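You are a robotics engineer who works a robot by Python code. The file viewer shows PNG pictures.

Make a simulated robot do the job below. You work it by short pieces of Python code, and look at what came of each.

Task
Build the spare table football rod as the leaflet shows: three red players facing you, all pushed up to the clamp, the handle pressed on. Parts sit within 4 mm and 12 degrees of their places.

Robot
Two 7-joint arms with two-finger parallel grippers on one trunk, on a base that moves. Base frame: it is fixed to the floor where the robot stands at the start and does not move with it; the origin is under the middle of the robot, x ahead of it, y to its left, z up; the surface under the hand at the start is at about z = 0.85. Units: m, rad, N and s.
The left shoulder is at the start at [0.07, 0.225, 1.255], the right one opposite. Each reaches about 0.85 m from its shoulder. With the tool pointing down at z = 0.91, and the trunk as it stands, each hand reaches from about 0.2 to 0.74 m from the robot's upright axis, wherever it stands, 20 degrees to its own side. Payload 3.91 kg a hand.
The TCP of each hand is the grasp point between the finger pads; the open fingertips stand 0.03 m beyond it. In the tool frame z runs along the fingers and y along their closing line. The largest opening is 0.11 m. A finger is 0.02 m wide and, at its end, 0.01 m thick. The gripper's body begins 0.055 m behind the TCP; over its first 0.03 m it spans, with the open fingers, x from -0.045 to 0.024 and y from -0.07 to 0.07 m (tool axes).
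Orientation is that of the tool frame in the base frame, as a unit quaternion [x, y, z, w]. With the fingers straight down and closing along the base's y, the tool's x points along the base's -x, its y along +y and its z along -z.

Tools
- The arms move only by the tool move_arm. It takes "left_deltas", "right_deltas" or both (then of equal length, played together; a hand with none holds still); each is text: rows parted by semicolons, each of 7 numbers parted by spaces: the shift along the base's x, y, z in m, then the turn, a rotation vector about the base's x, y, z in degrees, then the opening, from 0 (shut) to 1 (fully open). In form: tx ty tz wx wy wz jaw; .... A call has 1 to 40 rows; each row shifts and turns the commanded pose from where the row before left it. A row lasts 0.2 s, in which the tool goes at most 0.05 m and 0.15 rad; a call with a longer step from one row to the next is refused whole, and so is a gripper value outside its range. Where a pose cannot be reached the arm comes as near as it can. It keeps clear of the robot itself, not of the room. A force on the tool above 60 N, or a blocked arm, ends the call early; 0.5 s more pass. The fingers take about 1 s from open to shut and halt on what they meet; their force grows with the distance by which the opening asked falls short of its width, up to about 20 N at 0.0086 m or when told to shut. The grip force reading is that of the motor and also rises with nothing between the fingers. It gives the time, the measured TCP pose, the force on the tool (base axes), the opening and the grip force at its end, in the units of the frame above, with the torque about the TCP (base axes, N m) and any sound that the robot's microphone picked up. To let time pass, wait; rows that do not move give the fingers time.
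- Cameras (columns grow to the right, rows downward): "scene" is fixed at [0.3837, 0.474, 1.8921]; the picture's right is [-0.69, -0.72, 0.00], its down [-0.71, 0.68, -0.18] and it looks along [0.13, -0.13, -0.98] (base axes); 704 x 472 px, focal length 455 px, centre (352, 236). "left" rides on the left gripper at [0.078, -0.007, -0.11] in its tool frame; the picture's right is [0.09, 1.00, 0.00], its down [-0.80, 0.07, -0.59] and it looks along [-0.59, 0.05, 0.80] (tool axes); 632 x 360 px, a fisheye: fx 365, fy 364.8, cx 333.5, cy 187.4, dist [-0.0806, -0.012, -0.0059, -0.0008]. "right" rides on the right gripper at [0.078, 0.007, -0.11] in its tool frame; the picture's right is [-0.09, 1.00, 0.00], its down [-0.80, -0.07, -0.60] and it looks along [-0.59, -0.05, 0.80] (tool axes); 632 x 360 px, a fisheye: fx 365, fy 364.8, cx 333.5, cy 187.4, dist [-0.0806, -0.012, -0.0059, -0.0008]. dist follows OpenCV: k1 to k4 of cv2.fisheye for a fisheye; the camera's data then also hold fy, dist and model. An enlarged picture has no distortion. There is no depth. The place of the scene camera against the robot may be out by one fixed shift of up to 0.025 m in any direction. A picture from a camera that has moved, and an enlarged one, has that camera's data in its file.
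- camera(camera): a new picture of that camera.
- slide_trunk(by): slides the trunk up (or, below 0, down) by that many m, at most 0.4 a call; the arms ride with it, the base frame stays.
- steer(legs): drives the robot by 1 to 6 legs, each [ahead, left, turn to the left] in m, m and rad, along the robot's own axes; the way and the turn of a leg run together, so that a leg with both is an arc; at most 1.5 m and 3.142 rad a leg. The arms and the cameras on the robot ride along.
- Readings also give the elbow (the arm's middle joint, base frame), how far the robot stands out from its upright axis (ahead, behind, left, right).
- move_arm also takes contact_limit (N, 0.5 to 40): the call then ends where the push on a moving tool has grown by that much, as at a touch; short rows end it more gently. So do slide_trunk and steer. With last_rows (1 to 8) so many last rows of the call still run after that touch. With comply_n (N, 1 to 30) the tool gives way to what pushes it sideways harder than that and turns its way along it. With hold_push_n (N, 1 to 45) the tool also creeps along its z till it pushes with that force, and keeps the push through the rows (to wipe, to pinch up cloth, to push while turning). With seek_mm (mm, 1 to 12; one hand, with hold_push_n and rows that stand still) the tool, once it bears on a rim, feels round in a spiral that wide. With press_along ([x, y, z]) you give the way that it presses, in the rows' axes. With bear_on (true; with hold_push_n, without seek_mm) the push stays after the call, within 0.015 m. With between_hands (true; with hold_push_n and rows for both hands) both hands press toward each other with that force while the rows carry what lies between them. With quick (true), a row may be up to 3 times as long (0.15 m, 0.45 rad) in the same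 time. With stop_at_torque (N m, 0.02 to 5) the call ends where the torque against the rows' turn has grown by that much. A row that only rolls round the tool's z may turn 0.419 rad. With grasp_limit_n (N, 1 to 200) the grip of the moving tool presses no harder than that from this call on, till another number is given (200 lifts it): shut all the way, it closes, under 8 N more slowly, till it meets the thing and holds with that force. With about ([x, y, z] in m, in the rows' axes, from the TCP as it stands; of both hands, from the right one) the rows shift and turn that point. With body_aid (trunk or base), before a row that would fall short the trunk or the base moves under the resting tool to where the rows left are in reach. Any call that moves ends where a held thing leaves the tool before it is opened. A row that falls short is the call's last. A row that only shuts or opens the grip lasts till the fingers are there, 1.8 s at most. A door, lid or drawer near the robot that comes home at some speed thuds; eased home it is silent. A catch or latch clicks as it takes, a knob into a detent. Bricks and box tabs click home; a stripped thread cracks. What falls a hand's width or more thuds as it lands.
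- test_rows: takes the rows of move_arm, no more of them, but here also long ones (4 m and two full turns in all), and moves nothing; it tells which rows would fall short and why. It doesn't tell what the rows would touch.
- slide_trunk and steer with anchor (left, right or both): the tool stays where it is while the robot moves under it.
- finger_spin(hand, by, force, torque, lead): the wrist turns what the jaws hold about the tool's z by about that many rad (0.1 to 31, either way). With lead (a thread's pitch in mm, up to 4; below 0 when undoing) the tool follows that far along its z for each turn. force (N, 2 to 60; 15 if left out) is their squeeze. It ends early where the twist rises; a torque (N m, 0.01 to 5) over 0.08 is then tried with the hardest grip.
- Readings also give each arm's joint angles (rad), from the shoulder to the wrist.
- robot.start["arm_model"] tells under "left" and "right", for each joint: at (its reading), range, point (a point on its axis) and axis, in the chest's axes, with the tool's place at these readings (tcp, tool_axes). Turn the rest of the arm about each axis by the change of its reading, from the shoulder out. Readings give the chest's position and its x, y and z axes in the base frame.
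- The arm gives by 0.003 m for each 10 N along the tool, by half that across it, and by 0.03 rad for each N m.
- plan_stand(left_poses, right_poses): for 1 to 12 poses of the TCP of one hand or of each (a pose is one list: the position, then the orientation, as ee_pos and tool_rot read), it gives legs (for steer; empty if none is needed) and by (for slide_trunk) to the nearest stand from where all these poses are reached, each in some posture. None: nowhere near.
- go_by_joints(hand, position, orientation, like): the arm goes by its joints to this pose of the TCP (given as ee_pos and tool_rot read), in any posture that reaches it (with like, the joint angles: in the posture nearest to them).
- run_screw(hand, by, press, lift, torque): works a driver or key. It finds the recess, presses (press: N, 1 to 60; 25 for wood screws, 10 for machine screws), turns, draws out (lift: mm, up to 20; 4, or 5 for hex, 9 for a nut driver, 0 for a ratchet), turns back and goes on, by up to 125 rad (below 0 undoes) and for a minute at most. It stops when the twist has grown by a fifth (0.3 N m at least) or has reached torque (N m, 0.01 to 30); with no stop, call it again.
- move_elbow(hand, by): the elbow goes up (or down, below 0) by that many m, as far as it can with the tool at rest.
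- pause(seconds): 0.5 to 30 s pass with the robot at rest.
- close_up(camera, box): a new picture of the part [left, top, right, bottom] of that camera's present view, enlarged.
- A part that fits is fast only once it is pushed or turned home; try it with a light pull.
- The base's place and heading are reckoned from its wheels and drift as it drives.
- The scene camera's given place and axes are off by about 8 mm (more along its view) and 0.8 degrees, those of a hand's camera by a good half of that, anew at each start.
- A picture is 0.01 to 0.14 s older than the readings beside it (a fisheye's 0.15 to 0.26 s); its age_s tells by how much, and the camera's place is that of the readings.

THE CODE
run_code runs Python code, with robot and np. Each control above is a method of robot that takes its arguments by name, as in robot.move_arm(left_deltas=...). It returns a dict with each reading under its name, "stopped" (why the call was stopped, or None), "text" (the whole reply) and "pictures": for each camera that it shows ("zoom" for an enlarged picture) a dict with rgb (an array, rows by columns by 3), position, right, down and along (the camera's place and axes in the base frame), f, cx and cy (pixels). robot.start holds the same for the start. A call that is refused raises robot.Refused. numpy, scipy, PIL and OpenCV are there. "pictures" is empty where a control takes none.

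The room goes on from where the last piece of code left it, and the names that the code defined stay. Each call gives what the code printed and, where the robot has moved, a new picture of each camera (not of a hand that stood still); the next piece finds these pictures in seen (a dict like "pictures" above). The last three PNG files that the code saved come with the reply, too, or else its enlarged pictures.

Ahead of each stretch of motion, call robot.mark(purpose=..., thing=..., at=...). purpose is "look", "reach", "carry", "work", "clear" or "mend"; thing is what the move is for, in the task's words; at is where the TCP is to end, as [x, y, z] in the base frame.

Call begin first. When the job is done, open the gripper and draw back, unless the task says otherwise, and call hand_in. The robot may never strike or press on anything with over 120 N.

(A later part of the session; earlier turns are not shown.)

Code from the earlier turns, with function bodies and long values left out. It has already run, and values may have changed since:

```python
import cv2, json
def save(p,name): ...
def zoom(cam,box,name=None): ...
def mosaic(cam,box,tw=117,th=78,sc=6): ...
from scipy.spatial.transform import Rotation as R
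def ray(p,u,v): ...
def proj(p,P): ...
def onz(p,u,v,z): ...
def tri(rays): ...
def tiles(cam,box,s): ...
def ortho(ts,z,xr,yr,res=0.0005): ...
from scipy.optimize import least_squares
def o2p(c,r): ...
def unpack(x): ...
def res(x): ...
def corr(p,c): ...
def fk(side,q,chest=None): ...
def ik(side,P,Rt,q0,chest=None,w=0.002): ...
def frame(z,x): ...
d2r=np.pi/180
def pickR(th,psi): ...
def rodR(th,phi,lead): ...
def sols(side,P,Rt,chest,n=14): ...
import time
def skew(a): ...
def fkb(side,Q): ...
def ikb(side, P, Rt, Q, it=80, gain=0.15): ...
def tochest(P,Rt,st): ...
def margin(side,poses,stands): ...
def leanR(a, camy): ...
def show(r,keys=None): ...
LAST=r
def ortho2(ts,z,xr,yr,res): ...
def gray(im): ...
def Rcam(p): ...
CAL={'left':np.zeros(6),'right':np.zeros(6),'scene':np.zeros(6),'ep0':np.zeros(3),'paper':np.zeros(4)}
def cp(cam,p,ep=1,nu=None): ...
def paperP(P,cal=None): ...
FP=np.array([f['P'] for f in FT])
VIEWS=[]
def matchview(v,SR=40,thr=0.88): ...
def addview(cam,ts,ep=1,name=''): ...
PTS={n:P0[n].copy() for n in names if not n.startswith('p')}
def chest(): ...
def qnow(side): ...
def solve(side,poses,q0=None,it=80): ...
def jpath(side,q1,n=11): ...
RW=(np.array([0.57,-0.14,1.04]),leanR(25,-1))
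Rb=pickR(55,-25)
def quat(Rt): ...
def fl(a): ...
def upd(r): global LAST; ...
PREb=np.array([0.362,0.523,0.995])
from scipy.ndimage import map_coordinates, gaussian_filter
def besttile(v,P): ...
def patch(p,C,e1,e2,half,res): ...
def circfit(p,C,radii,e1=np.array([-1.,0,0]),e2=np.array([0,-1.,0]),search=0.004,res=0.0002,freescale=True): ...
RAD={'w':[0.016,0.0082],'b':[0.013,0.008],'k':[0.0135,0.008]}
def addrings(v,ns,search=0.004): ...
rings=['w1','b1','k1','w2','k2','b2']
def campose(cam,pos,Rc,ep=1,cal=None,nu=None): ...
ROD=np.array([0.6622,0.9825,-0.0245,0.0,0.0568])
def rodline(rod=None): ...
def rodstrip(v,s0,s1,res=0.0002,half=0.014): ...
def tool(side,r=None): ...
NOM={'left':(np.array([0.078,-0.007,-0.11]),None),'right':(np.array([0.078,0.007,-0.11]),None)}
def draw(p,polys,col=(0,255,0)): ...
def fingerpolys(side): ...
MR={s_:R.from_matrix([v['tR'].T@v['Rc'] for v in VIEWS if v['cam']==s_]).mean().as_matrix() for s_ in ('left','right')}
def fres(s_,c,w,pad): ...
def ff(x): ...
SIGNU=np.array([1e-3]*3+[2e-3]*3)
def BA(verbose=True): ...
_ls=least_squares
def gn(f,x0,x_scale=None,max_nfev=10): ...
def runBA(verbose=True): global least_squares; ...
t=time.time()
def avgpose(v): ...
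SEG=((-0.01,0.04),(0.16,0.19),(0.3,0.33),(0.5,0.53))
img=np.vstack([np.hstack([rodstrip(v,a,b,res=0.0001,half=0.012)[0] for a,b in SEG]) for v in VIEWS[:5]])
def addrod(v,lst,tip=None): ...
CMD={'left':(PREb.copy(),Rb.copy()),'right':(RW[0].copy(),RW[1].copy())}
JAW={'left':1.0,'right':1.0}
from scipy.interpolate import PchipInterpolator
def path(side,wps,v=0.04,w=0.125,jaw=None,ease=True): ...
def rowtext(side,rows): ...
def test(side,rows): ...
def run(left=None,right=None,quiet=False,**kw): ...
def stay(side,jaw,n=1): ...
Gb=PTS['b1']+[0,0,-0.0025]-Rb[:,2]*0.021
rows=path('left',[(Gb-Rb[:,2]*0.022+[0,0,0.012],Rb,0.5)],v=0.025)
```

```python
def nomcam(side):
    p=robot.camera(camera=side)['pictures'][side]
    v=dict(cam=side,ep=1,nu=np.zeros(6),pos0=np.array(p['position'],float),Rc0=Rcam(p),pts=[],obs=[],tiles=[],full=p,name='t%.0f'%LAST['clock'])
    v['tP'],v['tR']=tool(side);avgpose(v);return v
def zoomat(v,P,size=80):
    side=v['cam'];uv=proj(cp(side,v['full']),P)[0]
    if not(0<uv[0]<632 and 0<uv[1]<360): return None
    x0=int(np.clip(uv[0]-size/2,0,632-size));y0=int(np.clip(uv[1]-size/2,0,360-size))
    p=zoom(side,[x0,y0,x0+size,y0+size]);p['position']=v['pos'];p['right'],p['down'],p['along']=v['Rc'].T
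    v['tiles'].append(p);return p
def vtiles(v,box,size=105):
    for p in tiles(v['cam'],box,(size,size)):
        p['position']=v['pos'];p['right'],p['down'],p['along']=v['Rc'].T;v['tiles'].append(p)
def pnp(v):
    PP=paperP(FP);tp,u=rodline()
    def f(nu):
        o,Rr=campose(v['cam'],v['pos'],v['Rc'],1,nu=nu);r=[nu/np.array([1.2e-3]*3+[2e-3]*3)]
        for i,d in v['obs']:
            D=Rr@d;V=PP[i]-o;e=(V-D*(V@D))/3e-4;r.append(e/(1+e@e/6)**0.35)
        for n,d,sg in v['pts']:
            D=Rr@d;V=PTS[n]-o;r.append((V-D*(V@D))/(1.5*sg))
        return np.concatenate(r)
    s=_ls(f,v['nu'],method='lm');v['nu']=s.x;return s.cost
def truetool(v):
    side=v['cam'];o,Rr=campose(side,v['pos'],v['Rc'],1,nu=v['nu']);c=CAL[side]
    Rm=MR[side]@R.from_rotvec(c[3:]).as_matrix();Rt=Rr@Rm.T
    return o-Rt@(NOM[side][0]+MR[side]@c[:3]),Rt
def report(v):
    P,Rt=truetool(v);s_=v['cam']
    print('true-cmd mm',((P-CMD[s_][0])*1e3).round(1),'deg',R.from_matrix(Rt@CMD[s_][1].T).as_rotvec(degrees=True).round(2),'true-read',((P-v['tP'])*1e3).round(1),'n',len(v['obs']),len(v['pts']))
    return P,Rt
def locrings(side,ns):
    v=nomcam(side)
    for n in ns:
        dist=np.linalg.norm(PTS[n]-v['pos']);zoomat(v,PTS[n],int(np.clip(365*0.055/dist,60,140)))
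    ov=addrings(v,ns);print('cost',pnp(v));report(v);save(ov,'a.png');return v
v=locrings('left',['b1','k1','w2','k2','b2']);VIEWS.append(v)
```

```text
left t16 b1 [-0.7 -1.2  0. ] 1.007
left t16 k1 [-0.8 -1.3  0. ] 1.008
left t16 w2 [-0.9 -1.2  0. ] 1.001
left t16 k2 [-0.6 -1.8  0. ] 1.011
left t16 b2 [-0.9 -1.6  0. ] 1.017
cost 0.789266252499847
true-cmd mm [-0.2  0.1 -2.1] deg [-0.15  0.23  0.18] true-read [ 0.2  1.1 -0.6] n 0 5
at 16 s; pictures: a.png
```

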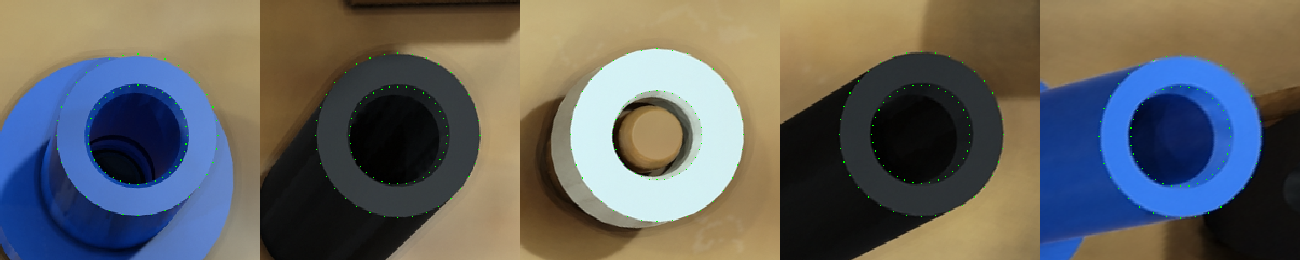

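```python
p=besttile(v,PTS['b1'])
Pt,Rtt=truetool(v);err=Pt-CMD['left'][0]
Gb=PTS['b1']+[0,0,-0.002]-Rb[:,2]*0.021
rows=path('left',[(Gb-err,Rb,0.42)],v=0.014)
r=run(left=rows,contact_limit=8)
if r['stopped'] is None:
    r=run(left=stay('left',0.0,1))
    print(r['text'])
```

```text
left read-target mm [ 0.3 -1.7 -1.7] deg [ 0.07  0.33 -0.01]
t=17.6 stopped=None
left [0.398  0.506  0.9008] [ 0.867 -0.192  0.448  0.1  ] F [-0.4, 0.3, -0.1] T [-0.02, -0.04, 0.03] gap 0.0504 0.1 q [-0.106, 1.466, -1.47, 1.562, 0.915, 0.234, -1.859]
{"left joints allow a turn about the tool's z of": [1.047, -4.887]}
left read-target mm [ 0.8 -1.3  1.2] deg [ 0.05  0.23 -0.  ]
t=18.6 stopped=None
left [0.3985 0.5064 0.9037] [ 0.867 -0.192  0.449  0.1  ] F [-0.4, -0.3, 0.0] T [0.05, -0.03, -0.04] gap 0.0248 20.0 q [-0.106, 1.468, -1.471, 1.564, 0.916, 0.234, -1.859]
{"left joints allow a turn about the tool's z of": [1.047, -4.887]}
clock: 18.6
left_ee_pos: [0.3985, 0.5064, 0.9037]
left_tool_rot: [0.867, -0.192, 0.449, 0.1]
left_wrist_force: [-0.4, -0.3, 0.0]
left_mean force: [0.08, -0.04, -0.09]
left_torque: [0.05, -0.03, -0.04]
left_finger_gap: 0.0248
left_grip_force: 20.0
left_joint angles: [-0.106, 1.468, -1.471, 1.564, 0.916, 0.234, -1.859]
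left_elbow: [0.1973, 0.5903, 1.3458]
right_ee_pos: [0.5694, -0.1401, 1.0406]
right_tool_rot: [0.691, -0.689, -0.154, -0.155]
right_wrist_force: [-0.2, -0.2, 0.0]
right_mean force: [0.01, 0.34, 0.09]
right_torque: [-0.01, 0.02, 0.02]
right_finger_gap: 0.1099
right_grip_force: 0.2
right_joint angles: [1.497, 0.857, -1.822, 1.595, -0.991, 0.29, 0.675]
right_elbow: [0.3262, -0.3867, 1.3741]
left joints allow a turn about the tool's z of: [1.047, -4.887]
trunk travel left (down, up): [-0.889, 0.051]
robot x, y, heading: [0.0841, 0.0738, -0.089]
stands out: [0.576, 0.265, 0.573, 0.515]
chest position: [0.0894, 0.0729, 1.3947]
chest axes: [[0.9961, -0.0882, -0.005], [0.0882, 0.9961, 0.0011], [0.0049, -0.0015, 1.0]]
at 19 s; pictures: scene, left
```

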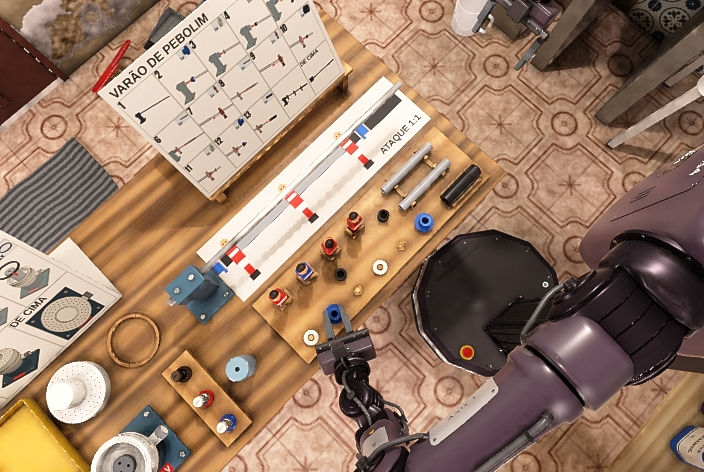

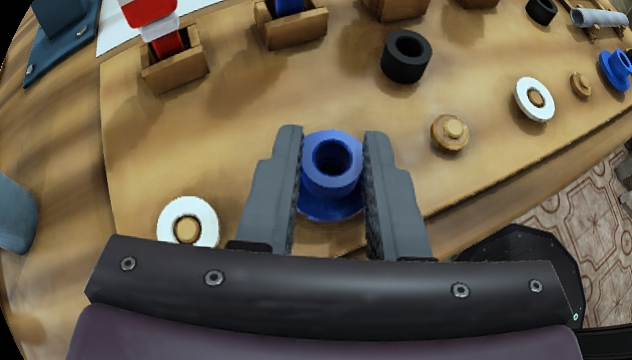

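```python
v=nomcam('left')
for n in ['b1','k1','w2','k2','w1']:
    dist=np.linalg.norm(PTS[n]-v['pos']);zoomat(v,PTS[n],int(np.clip(365*0.055/dist,60,140)))
ov=addrings(v,['w1','k1','w2','k2']);print(pnp(v));Pt,Rtt=report(v);VIEWS.append(v)
p=besttile(v,PTS['b1']);C,k,ov2=circfit(p,PTS['b1'],RAD['b']);print((C-PTS['b1'])*1e3,k)
save(np.hstack([ov,ov2]),'a.png')
HELD={'left':dict(c=Rtt.T@(C-Pt),a=Rtt.T@np.array([0,0,1.]))};print(HELD)
def align(Rn,a_t,u):
    a=Rn@a_t;ax=np.cross(a,u);s_=np.linalg.norm(ax)
    return R.from_rotvec(ax/max(s_,1e-12)*np.arctan2(s_,a@u)).as_matrix()@Rn
def onrod(side,Rn,s_):
    tp,u=rodline();h=HELD[side];Rt=align(Rn,h['a'],u);return tp+u*s_-Rt@h['c'],Rt
def slerp(Ra,Rb_,t): return R.from_rotvec(R.from_matrix(Rb_@Ra.T).as_rotvec()*t).as_matrix()@Ra
RLn=rodR(55,55,True)
def carryL(pre=-0.012):
    Pp,Rp=onrod('left',RLn,pre);P0,R0=CMD['left']
    return path('left',[(P0+[0,0,0.025],R0),(np.array([P0[0]+0.01,P0[1]-0.06,1.02]),slerp(R0,Rp,0.2)),(np.array([0.53,0.20,1.06]),slerp(R0,Rp,0.7)),(Pp+[-0.025,-0.008,0.04],Rp),(Pp,Rp)],v=0.045,w=0.135),Pp
rows,Pp=carryL();test('left',rows)
def sim(side,rows,step=2):
    q=qnow(side)
    for i,(P,Rt,j) in enumerate(rows):
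        Q,e,m,pts=solve(side,[(P,Rt)],q0=q,it=14);q=Q[0]
        if i%step==0 or i==len(rows)-1:
            G=np.array([[x,y,z] for x in (-0.045,0.024) for y in (-0.07,0.07) for z in (-0.055,-0.1)]+[[x,y,0.03] for x in (-0.01,0.01) for y in (-0.03,0.03)]+[[0.1,0,-0.11]])@Rt.T+P
            print(i,P.round(3),'lowest',G[G[:,2].argmin()].round(3),q.round(2),'%.3f'%e[0],'elbow',pts[0][3].round(2),'wrist',pts[0][5].round(2))
sim('left',rows)
```

```text
left t19 w1 [ 1.4 -1.5  0. ] 0.991
left t19 k1 [ 1.5 -2.7  0. ] 1.017
left t19 w2 [ 0.9 -3.   0. ] 1.008
left t19 k2 [ 1.8 -4.9  0. ] 1.023
2.395097192111649
true-cmd mm [-0.6  0.4 -1.1] deg [0.07 0.35 0.1 ] true-read [-1.4  1.6 -2.3] n 0 4
[-0.3462  0.1581  0.    ] 1.019560109982391
{'left': {'c': array([0.0009, 0.0001, 0.0205]), 'a': array([ 0.8157,  0.0014, -0.5785])}}
18 rows: every row is in reach
0 [0.398 0.508 0.925] lowest [0.427 0.527 0.899] [-0.11  1.53 -1.47  1.62  0.92  0.23 -1.85] 0.000 elbow [0.2  0.59 1.36] wrist [0.26 0.57 1.03]
2 [0.403 0.476 0.998] lowest [0.426 0.494 0.965] [-0.07  1.81 -1.46  1.97  0.82  0.16 -1.65] 0.000 elbow [0.21 0.58 1.45] wrist [0.27 0.54 1.11]
4 [0.414 0.424 1.029] lowest [0.43  0.439 0.991] [-0.01  1.92 -1.41  2.19  0.66  0.05 -1.42] 0.000 elbow [0.21 0.58 1.48] wrist [0.29 0.49 1.15]
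6 [0.44  0.363 1.044] lowest [0.449 0.372 1.003] [ 0.07  1.9  -1.27  2.32  0.42 -0.11 -1.14] 0.000 elbow [0.2  0.58 1.48] wrist [0.32 0.43 1.17]
8 [0.477 0.293 1.055] lowest [0.478 0.296 1.011] [ 0.18  1.73 -1.07  2.36  0.08 -0.29 -0.77] 0.000 elbow [0.21 0.59 1.43] wrist [0.37 0.37 1.19]
10 [0.517 0.223 1.06 ] lowest [0.512 0.218 1.017] [ 0.3   1.41 -0.92  2.29 -0.3  -0.43 -0.42] 0.000 elbow [0.23 0.58 1.34] wrist [0.41 0.31 1.19]
12 [0.556 0.149 1.058] lowest [0.558 0.152 1.015] [ 0.43  1.06 -0.88  2.14 -0.55 -0.54 -0.15] 0.000 elbow [0.28 0.54 1.26] wrist [0.46 0.24 1.19]
14 [0.598 0.072 1.048] lowest [0.594 0.069 1.005] [ 0.53  0.74 -0.91  1.91 -0.63 -0.59  0.02] 0.000 elbow [0.32 0.47 1.2 ] wrist [0.5  0.17 1.18]
16 [0.645 0.05  1.014] lowest [0.638 0.041 0.972] [ 0.57  0.59 -0.91  1.64 -0.57 -0.48  0.05] 0.000 elbow [0.34 0.43 1.18] wrist [0.55 0.16 1.14]
17 [0.655 0.055 0.995] lowest [0.648 0.046 0.953] [ 0.57  0.58 -0.93  1.57 -0.54 -0.43  0.01] 0.000 elbow [0.34 0.43 1.18] wrist [0.56 0.16 1.12]
at 19 s; pictures: scene, a.png
```

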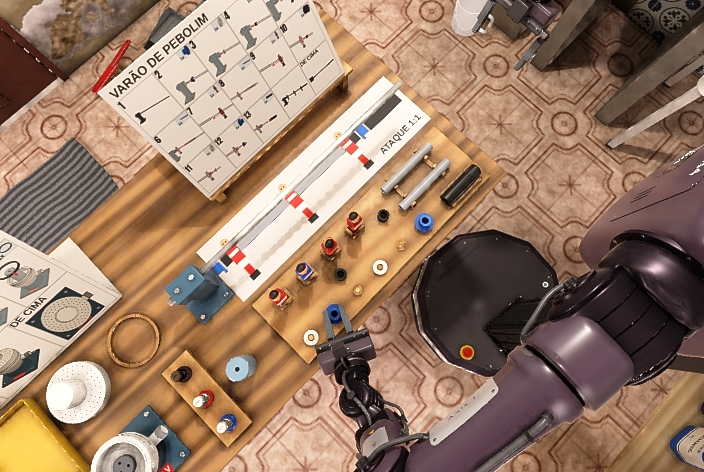

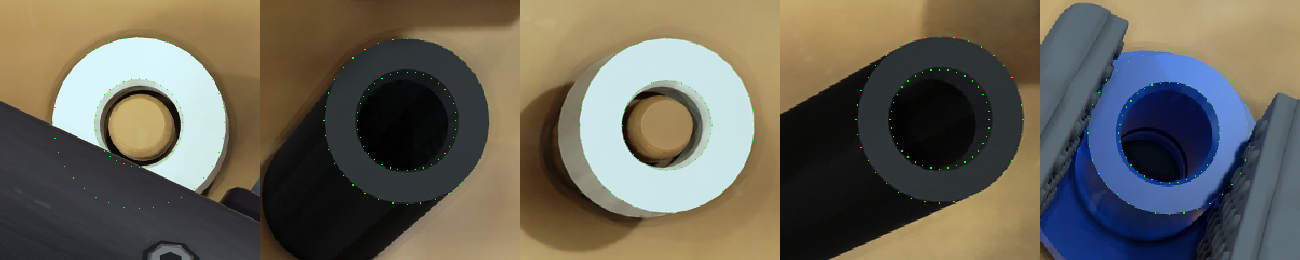

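```python
robot.mark(purpose='carry',thing='first blue bearing',at=fl(onrod('left',RLn,0.15)[0]))
r=run(left=rows)
```

```text
left read-target mm [ 0.3 -1.   0.1] deg [ 0.13 -0.09 -0.15]
t=23.4 stopped=None
left [0.6554 0.0542 0.9948] [0.701 0.586 0.004 0.407] F [-0.1, 0.2, -0.7] T [0.03, -0.01, 0.01] gap 0.0247 19.9 q [0.555, 0.578, -0.923, 1.585, -0.534, -0.449, 0.003]
{"left joints allow a turn about the tool's z of": [4.014, -2.967]}
at 23 s; pictures: scene, left
```

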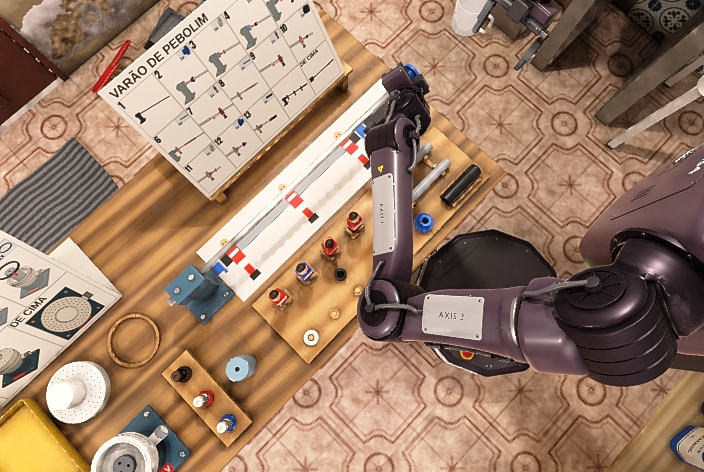

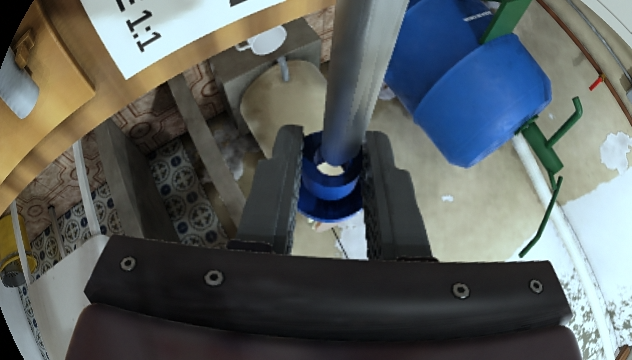

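```python
RR=0.00695
def rodedges(v,ss,search=0.003,res=0.00005,show_=True):
    """edge rays of the rod at stations ss"""
    tp,u=rodline();o,Rr=campose(v['cam'],v['pos'],v['Rc'],1,nu=v['nu']);w=np.cross(u,tp-o);D=np.linalg.norm(w);w/=D
    ra=RR/np.sqrt(1-(RR/D)**2);out=[];ims=[]
    for s_ in ss:
        C=tp+u*s_;p=besttile(v,C)
        if p is None: continue
        g=np.arange(-0.012,0.012+1e-9,res);l=np.linspace(-0.003,0.003,41);A,B=np.meshgrid(g,l,indexing='ij')
        uv=proj(p,C+A.reshape(-1,1)*w+B.reshape(-1,1)*u).reshape(A.shape+(2,)).astype(np.float32)-0.5
        im=cv2.remap(p['rgb'],uv[...,0],uv[...,1],cv2.INTER_LINEAR,borderMode=cv2.BORDER_REPLICATE)
        gr=np.linalg.norm(gaussian_filter(np.sqrt(im.astype(float)+4),(2,0,0),order=(1,0,0)),axis=2).mean(1)
        best=None
        i1=np.where(abs(g+ra)<search)[0];i2=np.where(abs(g-ra)<search)[0]
        Sx=np.sqrt(gr[i1])[:,None]+np.sqrt(gr[i2])[None];Sx[abs((g[i2][None]-g[i1][:,None])/(2*ra)-1)>0.06]=0
        a,b=np.unravel_index(Sx.argmax(),Sx.shape);e=(g[i1[a]],g[i2[b]])
        im=cv2.resize(im,(82,im.shape[0]));im[i1[a],::3]=(255,0,0);im[i2[b],::3]=(255,0,0);ims.append(im)
        for x,sg in zip(e,(-1,1)):
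            d=Rr.T@(C+w*x-o);out.append((s_,sg,d/np.linalg.norm(d)))
        print('s %.3f mid %.2f width %.2f (exp %.2f)'%(s_,(e[0]+e[1])*500,(e[1]-e[0])*1e3,2e3*ra))
    v['edges']=out;return np.hstack(ims)
def pnp(v):
    PP=paperP(FP);tp,u=rodline()
    def f(nu):
        o,Rr=campose(v['cam'],v['pos'],v['Rc'],1,nu=nu);r=[nu/np.array([1.5e-3]*3+[2.5e-3]*3)]
        for i,d in v['obs']:
            D=Rr@d;V=PP[i]-o;e=(V-D*(V@D))/3e-4;r.append(e/(1+e@e/6)**0.35)
        for n,d,sg in v['pts']:
            D=Rr@d;V=PTS[n]-o;r.append((V-D*(V@D))/(1.5*sg))
        w=np.cross(u,tp-o)
        for s_,sg,d in v.get('edges',[]):
            D=Rr@d;nn=np.cross(u,D);nn/=np.linalg.norm(nn);e=(((o-tp)@nn)*np.sign(nn@w)-sg*RR)/8e-5;r.append([e/(1+e*e/6)**0.35])
        return np.concatenate(r)
    s=_ls(f,v['nu'],method='lm');v['nu']=s.x;return s.cost
def heldpose(v):
    Pt,Rt=truetool(v);h=HELD[v['cam']];return Pt+Rt@h['c'],Rt@h['a'],Rt
def offaxis(v):
    C,a,Rt=heldpose(v);tp,u=rodline();s_=(C-tp)@u;e=C-tp-u*s_
    print('front face s=%.1f mm, off axis'%(s_*1e3),(e*1e3).round(2),'tilt deg',(np.cross(u,a)/d2r).round(2));return e,s_
def circle(C,a,r_,n=48):
    e1=np.cross(a,[0.3,0.1,1]);e1/=np.linalg.norm(e1);e2=np.cross(a,e1);t=np.linspace(0,2*np.pi,n+1)
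    return C+r_*(np.cos(t)[:,None]*e1+np.sin(t)[:,None]*e2)
def rodpolys(o,s0=0.004,s1=0.12):
    tp,u=rodline();w=np.cross(u,tp-o);D=np.linalg.norm(w);w/=D;ra=RR/np.sqrt(1-(RR/D)**2)
    return [circle(tp,u,0.0045),circle(tp+u*0.004,u,RR)]+[np.array([tp+u*s_+w*ra*sg for s_ in np.linspace(s0,s1,8)]) for sg in (-1,1)]
def overlay(v,p0,radii,name='b.png',gam=0.7):
    p=cp(v['cam'],p0,1,v['nu']);p['rgb']=(255*(p['rgb']/255.)**gam).astype(np.uint8);C,a,Rt=heldpose(v)
    raw=p['rgb'].copy()
    p['rgb']=draw(p,rodpolys(p['position']),(255,0,0))
    im=draw(p,[circle(C+a*dz,a,r_) for dz,r_ in radii]);save(np.hstack([raw,im]),name)
v=nomcam('left');tp,u=rodline()
pz=zoomat(v,tp-u*0.008,90);zoomat(v,tp+u*0.04,120);zoomat(v,tp+u*0.07,140)
im=rodedges(v,[0.012,0.02,0.03,0.04,0.05,0.06,0.07]);save(im,'a.png')
print(pnp(v));report(v);offaxis(v)
overlay(v,pz,[(0,0.013),(0,0.008),(-0.018,0.022)])
```

```text
s 0.012 mid -1.60 width 14.80 (exp 14.00)
s 0.020 mid -1.60 width 14.80 (exp 14.00)
s 0.030 mid -1.65 width 14.80 (exp 14.00)
s 0.040 mid -1.60 width 14.80 (exp 14.00)
s 0.050 mid -1.60 width 14.80 (exp 14.00)
s 0.060 mid -1.60 width 14.80 (exp 14.00)
s 0.070 mid -1.85 width 14.40 (exp 14.00)
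6.875365043575897
true-cmd mm [ 1.1 -0.8 -4.2] deg [ 0.04 -0.03 -0.08] true-read [ 0.8  0.2 -4.3] n 0 0
front face s=-12.8 mm, off axis [ 1.08  0.03 -4.17] tilt deg [ 0.03  0.   -0.08]
at 23 s; pictures: a.png, b.png
```

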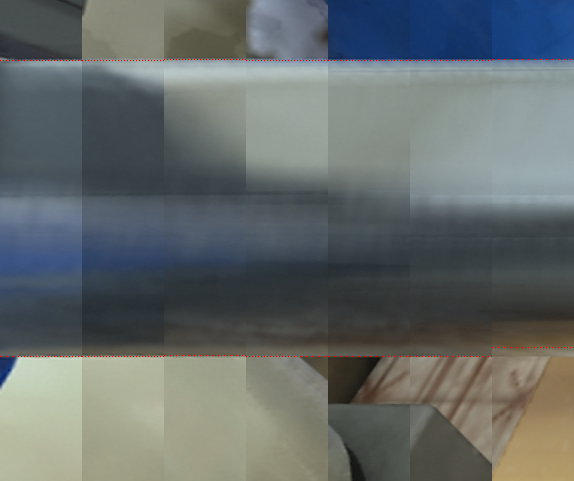

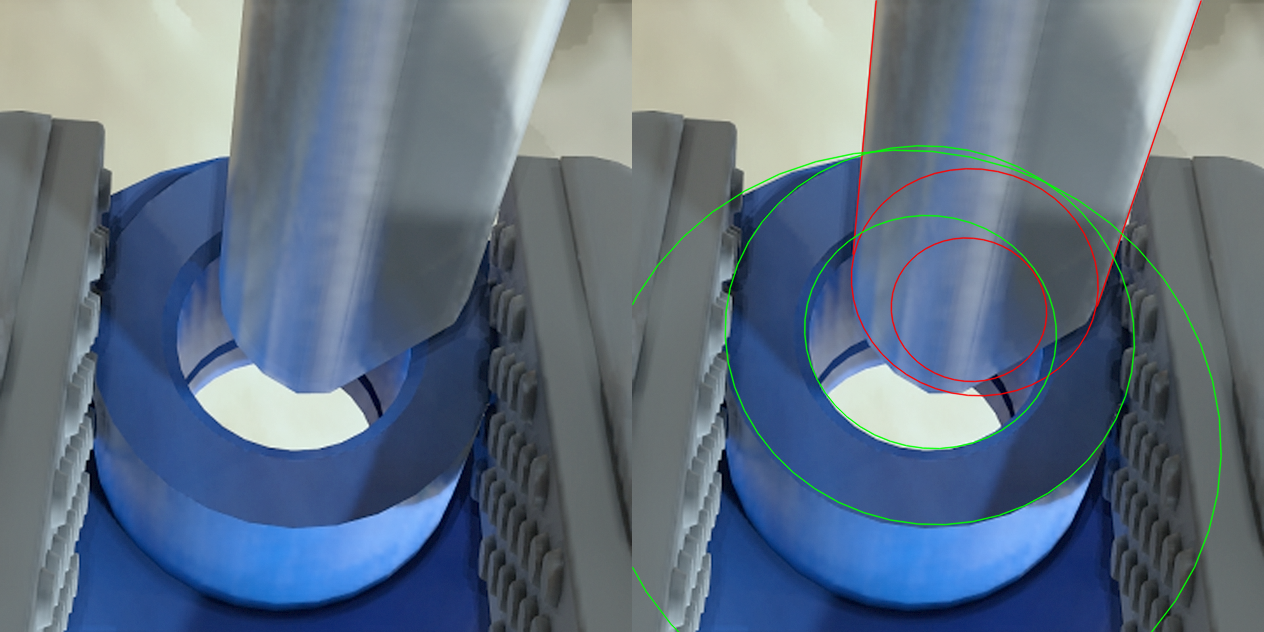

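```python
def other(cam,v,radii,box=None,size=60):
    C,a,Rt=heldpose(v)
    full=robot.camera(camera=cam)['pictures'][cam];uv=proj(cp(cam,full),C)[0];print(cam,uv)
    w,h=(size*1.49,size) if cam=='scene' else (size,size)
    p=cp(cam,zoom(cam,[int(uv[0]-w/2),int(uv[1]-h/2),int(uv[0]+w/2),int(uv[1]+h/2)]));raw=p['rgb'].copy()
    p['rgb']=draw(p,rodpolys(p['position']),(255,0,0))
    return np.hstack([raw,draw(p,[circle(C+a*dz,a,r_) for dz,r_ in radii])])
BR=[(0,0.013),(-0.018,0.022),(-0.024,0.022),(-0.024,0.0084)]
save(other('scene',v,BR,size=40),'a.png');save(other('right',v,BR,size=110),'b.png')
```

```text
scene [404.6212  79.509 ]
right [239.5562 222.4112]
at 23 s; pictures: a.png, b.png
```

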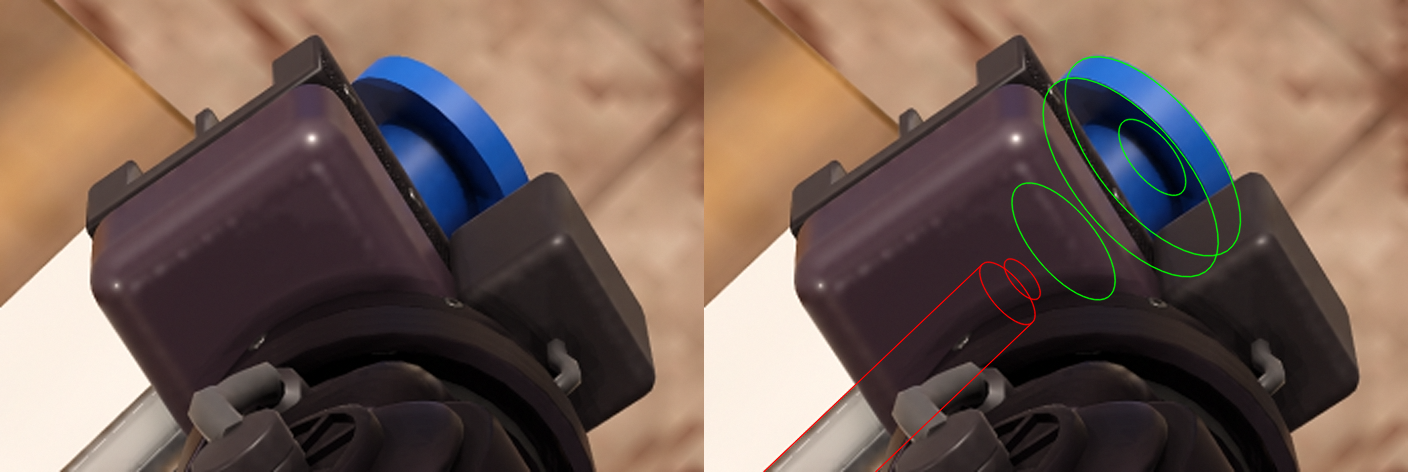

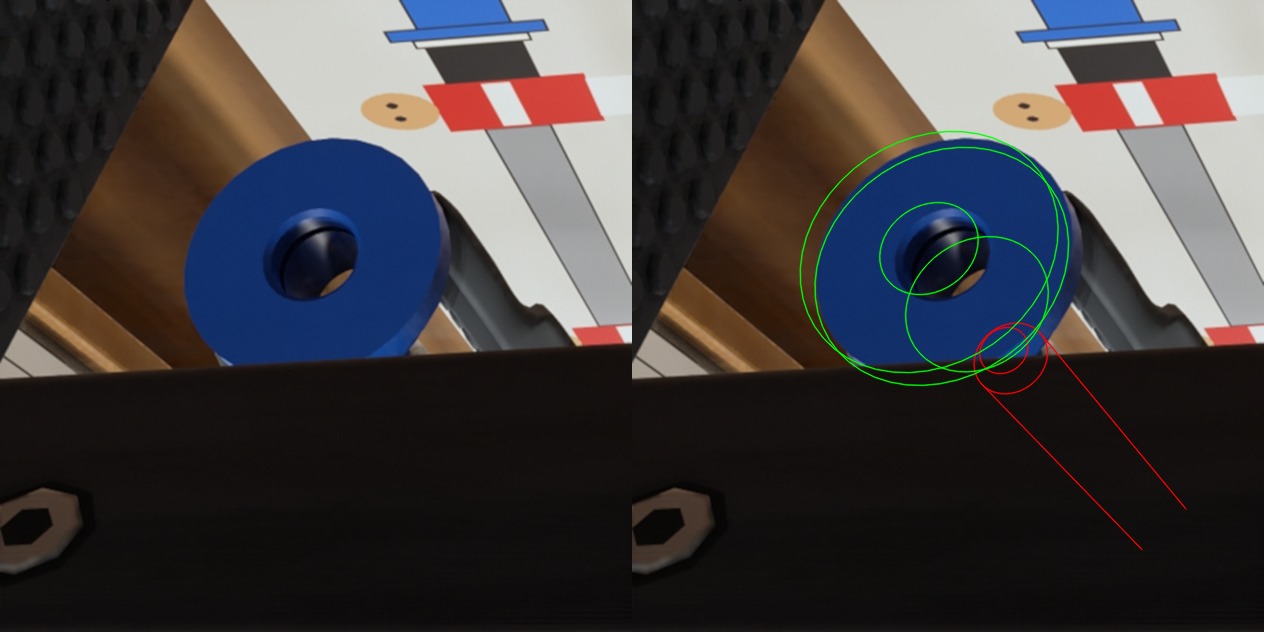

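```python
vr=nomcam('right');vtiles(vr,[175,80,480,230],90);print(matchview(vr),pnp(vr),matchview(vr,12),pnp(vr));report(vr)
C,a,Rt=heldpose(v);Cb=C-a*0.024
pz2=zoomat(vr,Cb,80);p=cp('right',pz2,1,vr['nu'])
e1=np.array([0,0,-1.]);e2=np.cross(a,e1);e2/=np.linalg.norm(e2);e1=np.cross(e2,a)
Cf,k,ov=circfit(p,Cb,[0.022,0.0086],e1,e2);print((Cf-Cb)*1e3,k)
tp,u=rodline();e=Cf-tp;print('s',e@u,'off',(e-u*(e@u))*1e3);save(ov,'a.png')
print(p['position'])
```

```text
36 6.458540978829594 35 3.483095017069258
true-cmd mm [-0.3 -0.7 -1.4] deg [ 0.33 -0.2  -0.02] true-read [ 0.2 -0.5 -1.9] n 35 0
[-1.1629 -0.0305  1.7487] 0.9871502961252853
s -0.03683572672892109 off [-0.1163  0.0002 -2.4391]
[ 0.5612 -0.252   1.1051]
at 23 s; pictures: a.png
```

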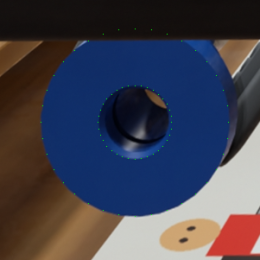

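```python
P0,R0=CMD['left'];e=np.array([0.0006,0,-0.0034])
rows=[(P0-e+u*0.004,R0,0.0)]+[(P0-e+u*(0.004+0.005*i),R0,0.0) for i in range(1,8)]
r=run(left=rows,contact_limit=10);print(r['text'][:400])
```

```text
left read-target mm [ 0.9  0.7 -0.9] deg [ 0.13 -0.09 -0.15]
t=25.8 stopped=None
left [0.6544 0.0948 0.9972] [0.701 0.586 0.004 0.407] F [-0.2, -0.6, 0.8] T [0.01, 0.0, 0.02] gap 0.0247 20.1 q [0.522, 0.679, -0.881, 1.637, -0.564, -0.389, 0.019]
{"left joints allow a turn about the tool's z of": [3.84, -3.665]}
clock: 25.8
left_ee_pos: [0.6544, 0.0948, 0.9972]
left_tool_rot: [0.701, 0.586, 0.004, 0.407]
left_wrist_force: [-0.2, -0.6, 0.8]
left_torque: [0.01, 0.0, 0.02]
left_finger_gap: 0.0247
left_grip_force: 20.1
left_joint angles: [0.522, 0.679, -0.881, 1.637, -0.564, -0.389, 0.019]
left_elbow: [0.3211, 0.4587, 1.1893]
right_ee_pos: [0.5695, -0.1401, 1.0405]
right_tool_rot: [0.691, -0.689, -0.154, -0.1
at 26 s; pictures: scene, left
```

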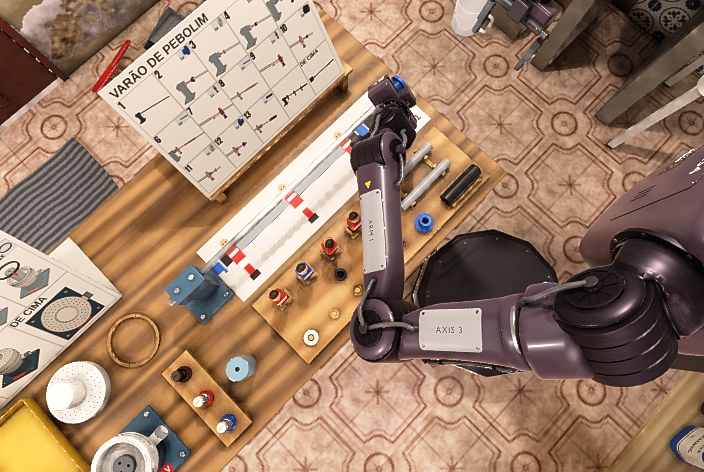

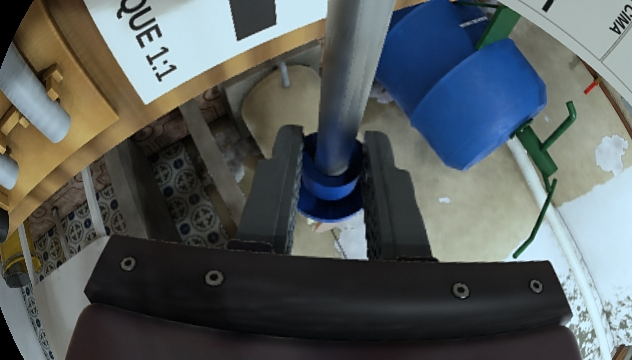

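```python
RR=0.0070
v=nomcam('left');tp,u=rodline()
pz=zoomat(v,tp+u*0.027,90);zoomat(v,tp+u*0.075,120);zoomat(v,tp+u*0.1,140)
im=rodedges(v,[0.045,0.055,0.065,0.075,0.085,0.095],search=0.002)
print(pnp(v));report(v);offaxis(v)
overlay(v,pz,[(0,0.013),(0,0.0084),(-0.018,0.022)])
C,a,Rt=heldpose(v);Cb=C-a*0.024
pz2=zoomat(vr,Cb,70);p=cp('right',pz2,1,vr['nu']);raw=p['rgb'].copy();p['rgb']=draw(p,rodpolys(p['position']),(255,0,0))
save(np.hstack([raw,draw(p,[circle(C+a*dz,a,r_) for dz,r_ in BR])]),'a.png')
vtiles(v,[60,0,300,110],105);print(matchview(v,20));ed=v.pop('edges');nu=v['nu'].copy();pnp(v);report(v);offaxis(v);v['edges']=ed
```

```text
s 0.045 mid -0.93 width 14.75 (exp 14.09)
s 0.055 mid -0.93 width 14.75 (exp 14.09)
s 0.065 mid -0.90 width 14.70 (exp 14.09)
s 0.075 mid -0.88 width 14.65 (exp 14.09)
s 0.085 mid -0.93 width 14.75 (exp 14.09)
s 0.095 mid -1.13 width 14.35 (exp 14.09)
5.790729876304356
true-cmd mm [ 0.7  0.1 -3.4] deg [ 0.04 -0.02 -0.1 ] true-read [-0.2 -0.6 -2.5] n 0 0
front face s=27.0 mm, off axis [ 0.12  0.   -0.04] tilt deg [ 0.04  0.   -0.1 ]
11
true-cmd mm [ 0.4  1.4 -1.5] deg [ 0.05 -0.02 -0.12] true-read [-0.5  0.7 -0.6] n 11 0
front face s=28.4 mm, off axis [-0.23 -0.01  1.85] tilt deg [ 0.05  0.   -0.12]
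at 26 s; pictures: b.png, a.png
```

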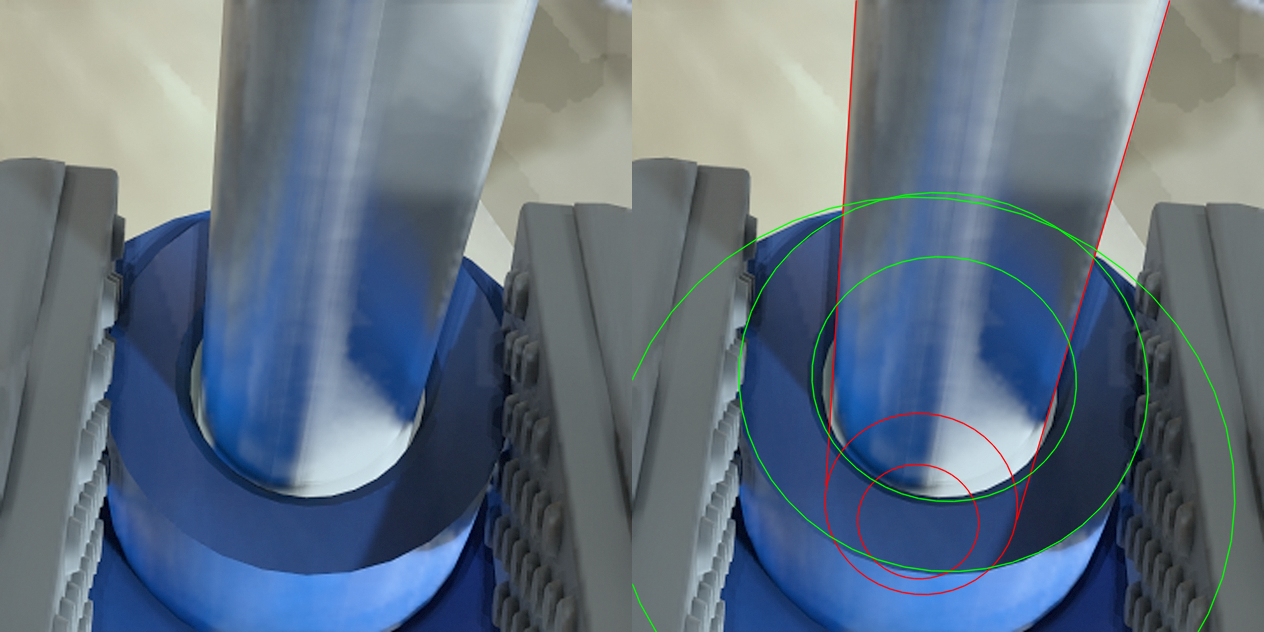

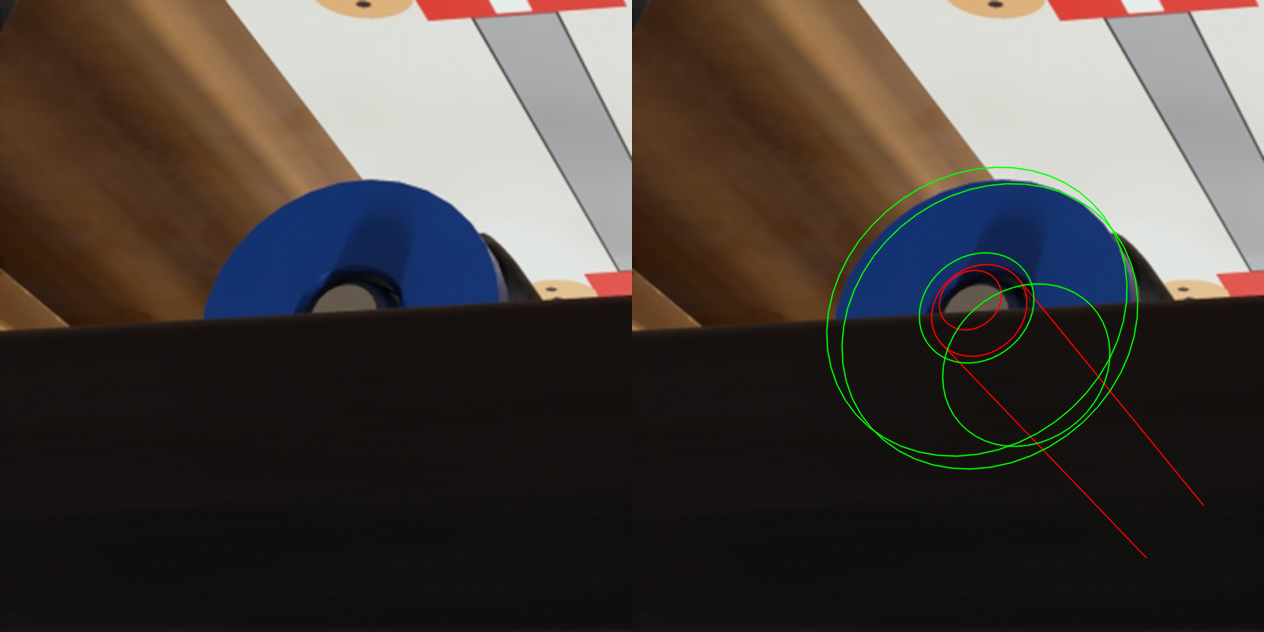

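```python
ROD[:]=[0.6647,0.9824,-0.0248,0.0,0.0555];tp,u=rodline()
for w_ in VIEWS: w_['rod']=[]
OFF={'left_tip':np.array([0.0003,0.0012,-0.0016])}
P0,R0=CMD['left']
robot.mark(purpose='work',thing='first blue bearing',at=fl(P0+u*0.108))
r=run(left=path('left',[(P0+u*0.108,R0)],v=0.022),quiet=True);print(r['left_wrist_force'],r['stopped'])
TRAY=PTS['k1'][2]-0.020
def ringgrasp(n,Rg,ct):
    return PTS[n]-Rg@np.array(ct)
up=np.array([np.sin(55*d2r),0,-np.cos(55*d2r)])
Gw=ringgrasp('w1',Rb,np.array([-0.0045,0,0.0237])+up*0.002);print(Gw,TRAY,(Gw+Rb@[-0.01,0,0.03])[2]-TRAY)
def backL(G,jaw):
    P0,R0=CMD['left'];PRE=G-Rb[:,2]*0.022+[0,0,0.014]
    return path('left',[(P0-R0[:,2]*0.045,R0,jaw),(np.array([0.50,max(0.25,P0[1]+0.05),1.065]),slerp(R0,Rb,0.3),jaw),(np.array([0.395,PRE[1]-0.06,1.01]),slerp(R0,Rb,0.85),jaw),(PRE,Rb,jaw)],v=0.045,w=0.135)
robot.mark(purpose='clear',thing='first blue bearing',at=fl(CMD['left'][0]-R0[:,2]*0.045))
r=run(left=stay('left',0.47),quiet=True)
rows=backL(Gw,0.47);test('left',rows);sim('left',rows)
```

```text
left read-target mm [ 0.8 -0.   0.4] deg [ 0.01 -0.01 -0.13]
{"left joints allow a turn about the tool's z of": [3.316, -3.84]}
[-0.7, 1.0, -0.4] None
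[0.396  0.5798 0.8853] 0.8578604283000167 0.0020885870607453283
left read-target mm [ 0.6 -2.7  0.6] deg [ 0.01  0.03 -0.05]
{"left joints allow a turn about the tool's z of": [3.316, -3.84]}
18 rows: every row is in reach
0 [0.642 0.215 1.013] lowest [0.635 0.206 0.971] [ 0.41  0.99 -0.76  1.73 -0.59 -0.15  0.06] 0.000 elbow [0.28 0.52 1.24] wrist [0.55 0.32 1.14]
2 [0.589 0.238 1.046] lowest [0.585 0.234 1.003] [ 0.3   1.24 -0.74  2.   -0.51 -0.18  0.01] 0.000 elbow [0.25 0.56 1.3 ] wrist [0.49 0.34 1.18]
4 [0.528 0.245 1.062] lowest [0.53  0.249 1.019] [ 0.18  1.47 -0.77  2.25 -0.31 -0.27 -0.17] 0.000 elbow [0.23 0.58 1.36] wrist [0.43 0.34 1.2 ]
6 [0.486 0.263 1.064] lowest [0.482 0.259 1.021] [ 0.09  1.67 -0.86  2.37 -0.06 -0.32 -0.46] 0.000 elbow [0.22 0.59 1.41] wrist [0.38 0.35 1.2 ]
8 [0.456 0.317 1.059] lowest [0.457 0.32  1.015] [ 0.01  1.88 -1.05  2.39  0.26 -0.21 -0.8 ] 0.000 elbow [0.21 0.58 1.47] wrist [0.34 0.39 1.19]
10 [0.43  0.393 1.047] lowest [0.438 0.403 1.005] [-0.04  1.98 -1.26  2.29  0.54 -0.01 -1.11] 0.000 elbow [0.21 0.57 1.5 ] wrist [0.31 0.46 1.18]
12 [0.409 0.473 1.03 ] lowest [0.425 0.487 0.992] [-0.07  1.95 -1.42  2.08  0.74  0.17 -1.34] 0.000 elbow [0.21 0.57 1.49] wrist [0.28 0.54 1.15]
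14 [0.393 0.536 1.004] lowest [0.416 0.554 0.972] [-0.06  1.83 -1.54  1.82  0.91  0.28 -1.52] 0.000 elbow [0.21 0.58 1.45] wrist [0.26 0.6  1.12]
16 [0.382 0.579 0.932] lowest [0.41  0.598 0.905] [-0.07  1.53 -1.59  1.4   1.05  0.35 -1.61] 0.000 elbow [0.2  0.59 1.36] wrist [0.24 0.64 1.04]
17 [0.38  0.587 0.912] lowest [0.409 0.607 0.887] [-0.1   1.44 -1.57  1.27  1.08  0.37 -1.62] 0.000 elbow [0.2  0.58 1.34] wrist [0.24 0.65 1.02]
at 28 s; pictures: scene, left
```

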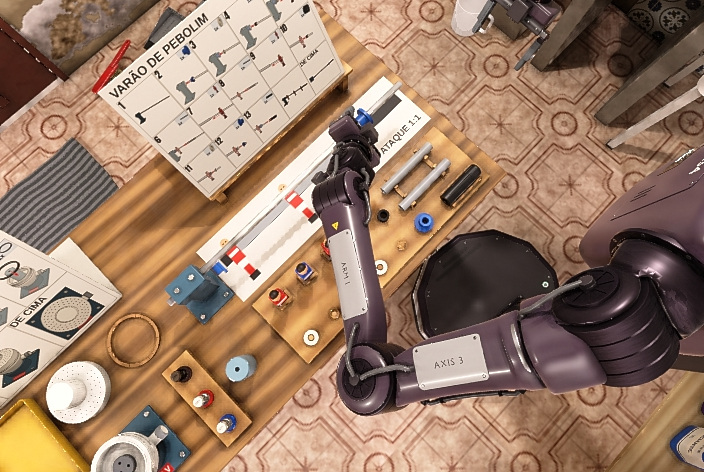

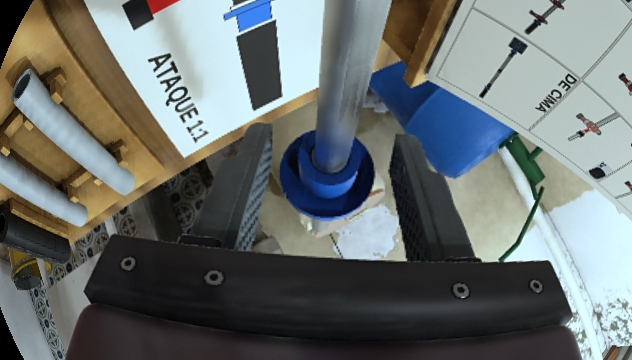

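```python
def backL(G,jaw):
    P0,R0=CMD['left'];PRE=G-Rb[:,2]*0.022+[0,0,0.014];A=P0-R0[:,2]*0.045;B=np.array([0.40,PRE[1]-0.04,1.01])
    Mid=(A+B)/2;Mid[2]=1.07
    return path('left',[(A,R0,jaw),(Mid,slerp(R0,Rb,0.42),jaw),(B,slerp(R0,Rb,0.88),jaw),(PRE,Rb,jaw)],v=0.045,w=0.135)
rows=backL(Gw,0.47);sim('left',rows)
robot.mark(purpose='reach',thing='first white washer',at=fl(Gw))
r=run(left=rows)
v=locrings('left',['w1','k1','w2']);VIEWS.append(v)
```

```text
0 [0.641 0.214 1.014] lowest [0.634 0.204 0.972] [ 0.41  0.99 -0.76  1.74 -0.59 -0.15  0.06] 0.000 elbow [0.28 0.52 1.24] wrist [0.55 0.32 1.14]
2 [0.601 0.264 1.045] lowest [0.598 0.261 1.001] [ 0.3   1.27 -0.72  1.94 -0.51 -0.1  -0.01] 0.000 elbow [0.25 0.57 1.3 ] wrist [0.51 0.37 1.18]
4 [0.565 0.315 1.061] lowest [0.568 0.319 1.018] [ 0.19  1.56 -0.75  2.08 -0.3  -0.03 -0.18] 0.000 elbow [0.22 0.59 1.38] wrist [0.47 0.41 1.19]
6 [0.531 0.365 1.069] lowest [0.527 0.361 1.026] [ 0.12  1.83 -0.88  2.15 -0.02  0.03 -0.4 ] 0.000 elbow [0.21 0.58 1.46] wrist [0.43 0.45 1.2 ]
8 [0.496 0.413 1.068] lowest [0.498 0.416 1.025] [ 0.1   1.98 -1.08  2.17  0.23  0.1  -0.69] 0.000 elbow [0.2  0.57 1.5 ] wrist [0.38 0.49 1.2 ]
10 [0.46  0.461 1.058] lowest [0.469 0.471 1.016] [ 0.07  2.02 -1.28  2.11  0.47  0.17 -1.01] 0.000 elbow [0.2  0.57 1.51] wrist [0.34 0.53 1.19]
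12 [0.426 0.507 1.038] lowest [0.442 0.522 1.   ] [ 0.04  1.97 -1.46  1.99  0.69  0.25 -1.29] 0.000 elbow [0.2  0.57 1.49] wrist [0.3  0.57 1.16]
14 [0.4   0.548 1.01 ] lowest [0.423 0.566 0.978] [ 0.03  1.84 -1.59  1.79  0.88  0.32 -1.52] 0.000 elbow [0.2  0.58 1.46] wrist [0.26 0.61 1.13]
16 [0.382 0.581 0.933] lowest [0.411 0.6   0.906] [-0.    1.53 -1.66  1.39  1.06  0.35 -1.61] 0.000 elbow [0.2  0.59 1.36] wrist [0.24 0.65 1.04]
17 [0.38  0.587 0.912] lowest [0.409 0.607 0.887] [-0.03  1.44 -1.64  1.27  1.09  0.36 -1.61] 0.000 elbow [0.2  0.58 1.34] wrist [0.24 0.65 1.02]
left read-target mm [0.1 1.5 0.2] deg [-0.16  0.02  0.05]
t=33.0 stopped=None
left [0.3798 0.5889 0.9122] [ 0.866 -0.191  0.451  0.101] F [-0.1, -0.1, 0.9] T [0.0, -0.04, 0.03] gap 0.0515 0.1 q [-0.115, 1.447, -1.555, 1.285, 1.084, 0.367, -1.625]
{"left joints allow a turn about the tool's z of": [1.396, -4.712]}
left t33 w1 [ 0.6 -1.1  0. ] 0.999
left t33 k1 [ 0.9 -1.9  0. ] 1.016
left t33 w2 [ 0.5 -2.   0. ] 1.006
cost 0.3256428666942612
true-cmd mm [-0.7  2.3 -1. ] deg [-0.13  0.11  0.05] true-read [-0.8  0.9 -1.2] n 0 3
at 33 s; pictures: scene, left, a.png
```

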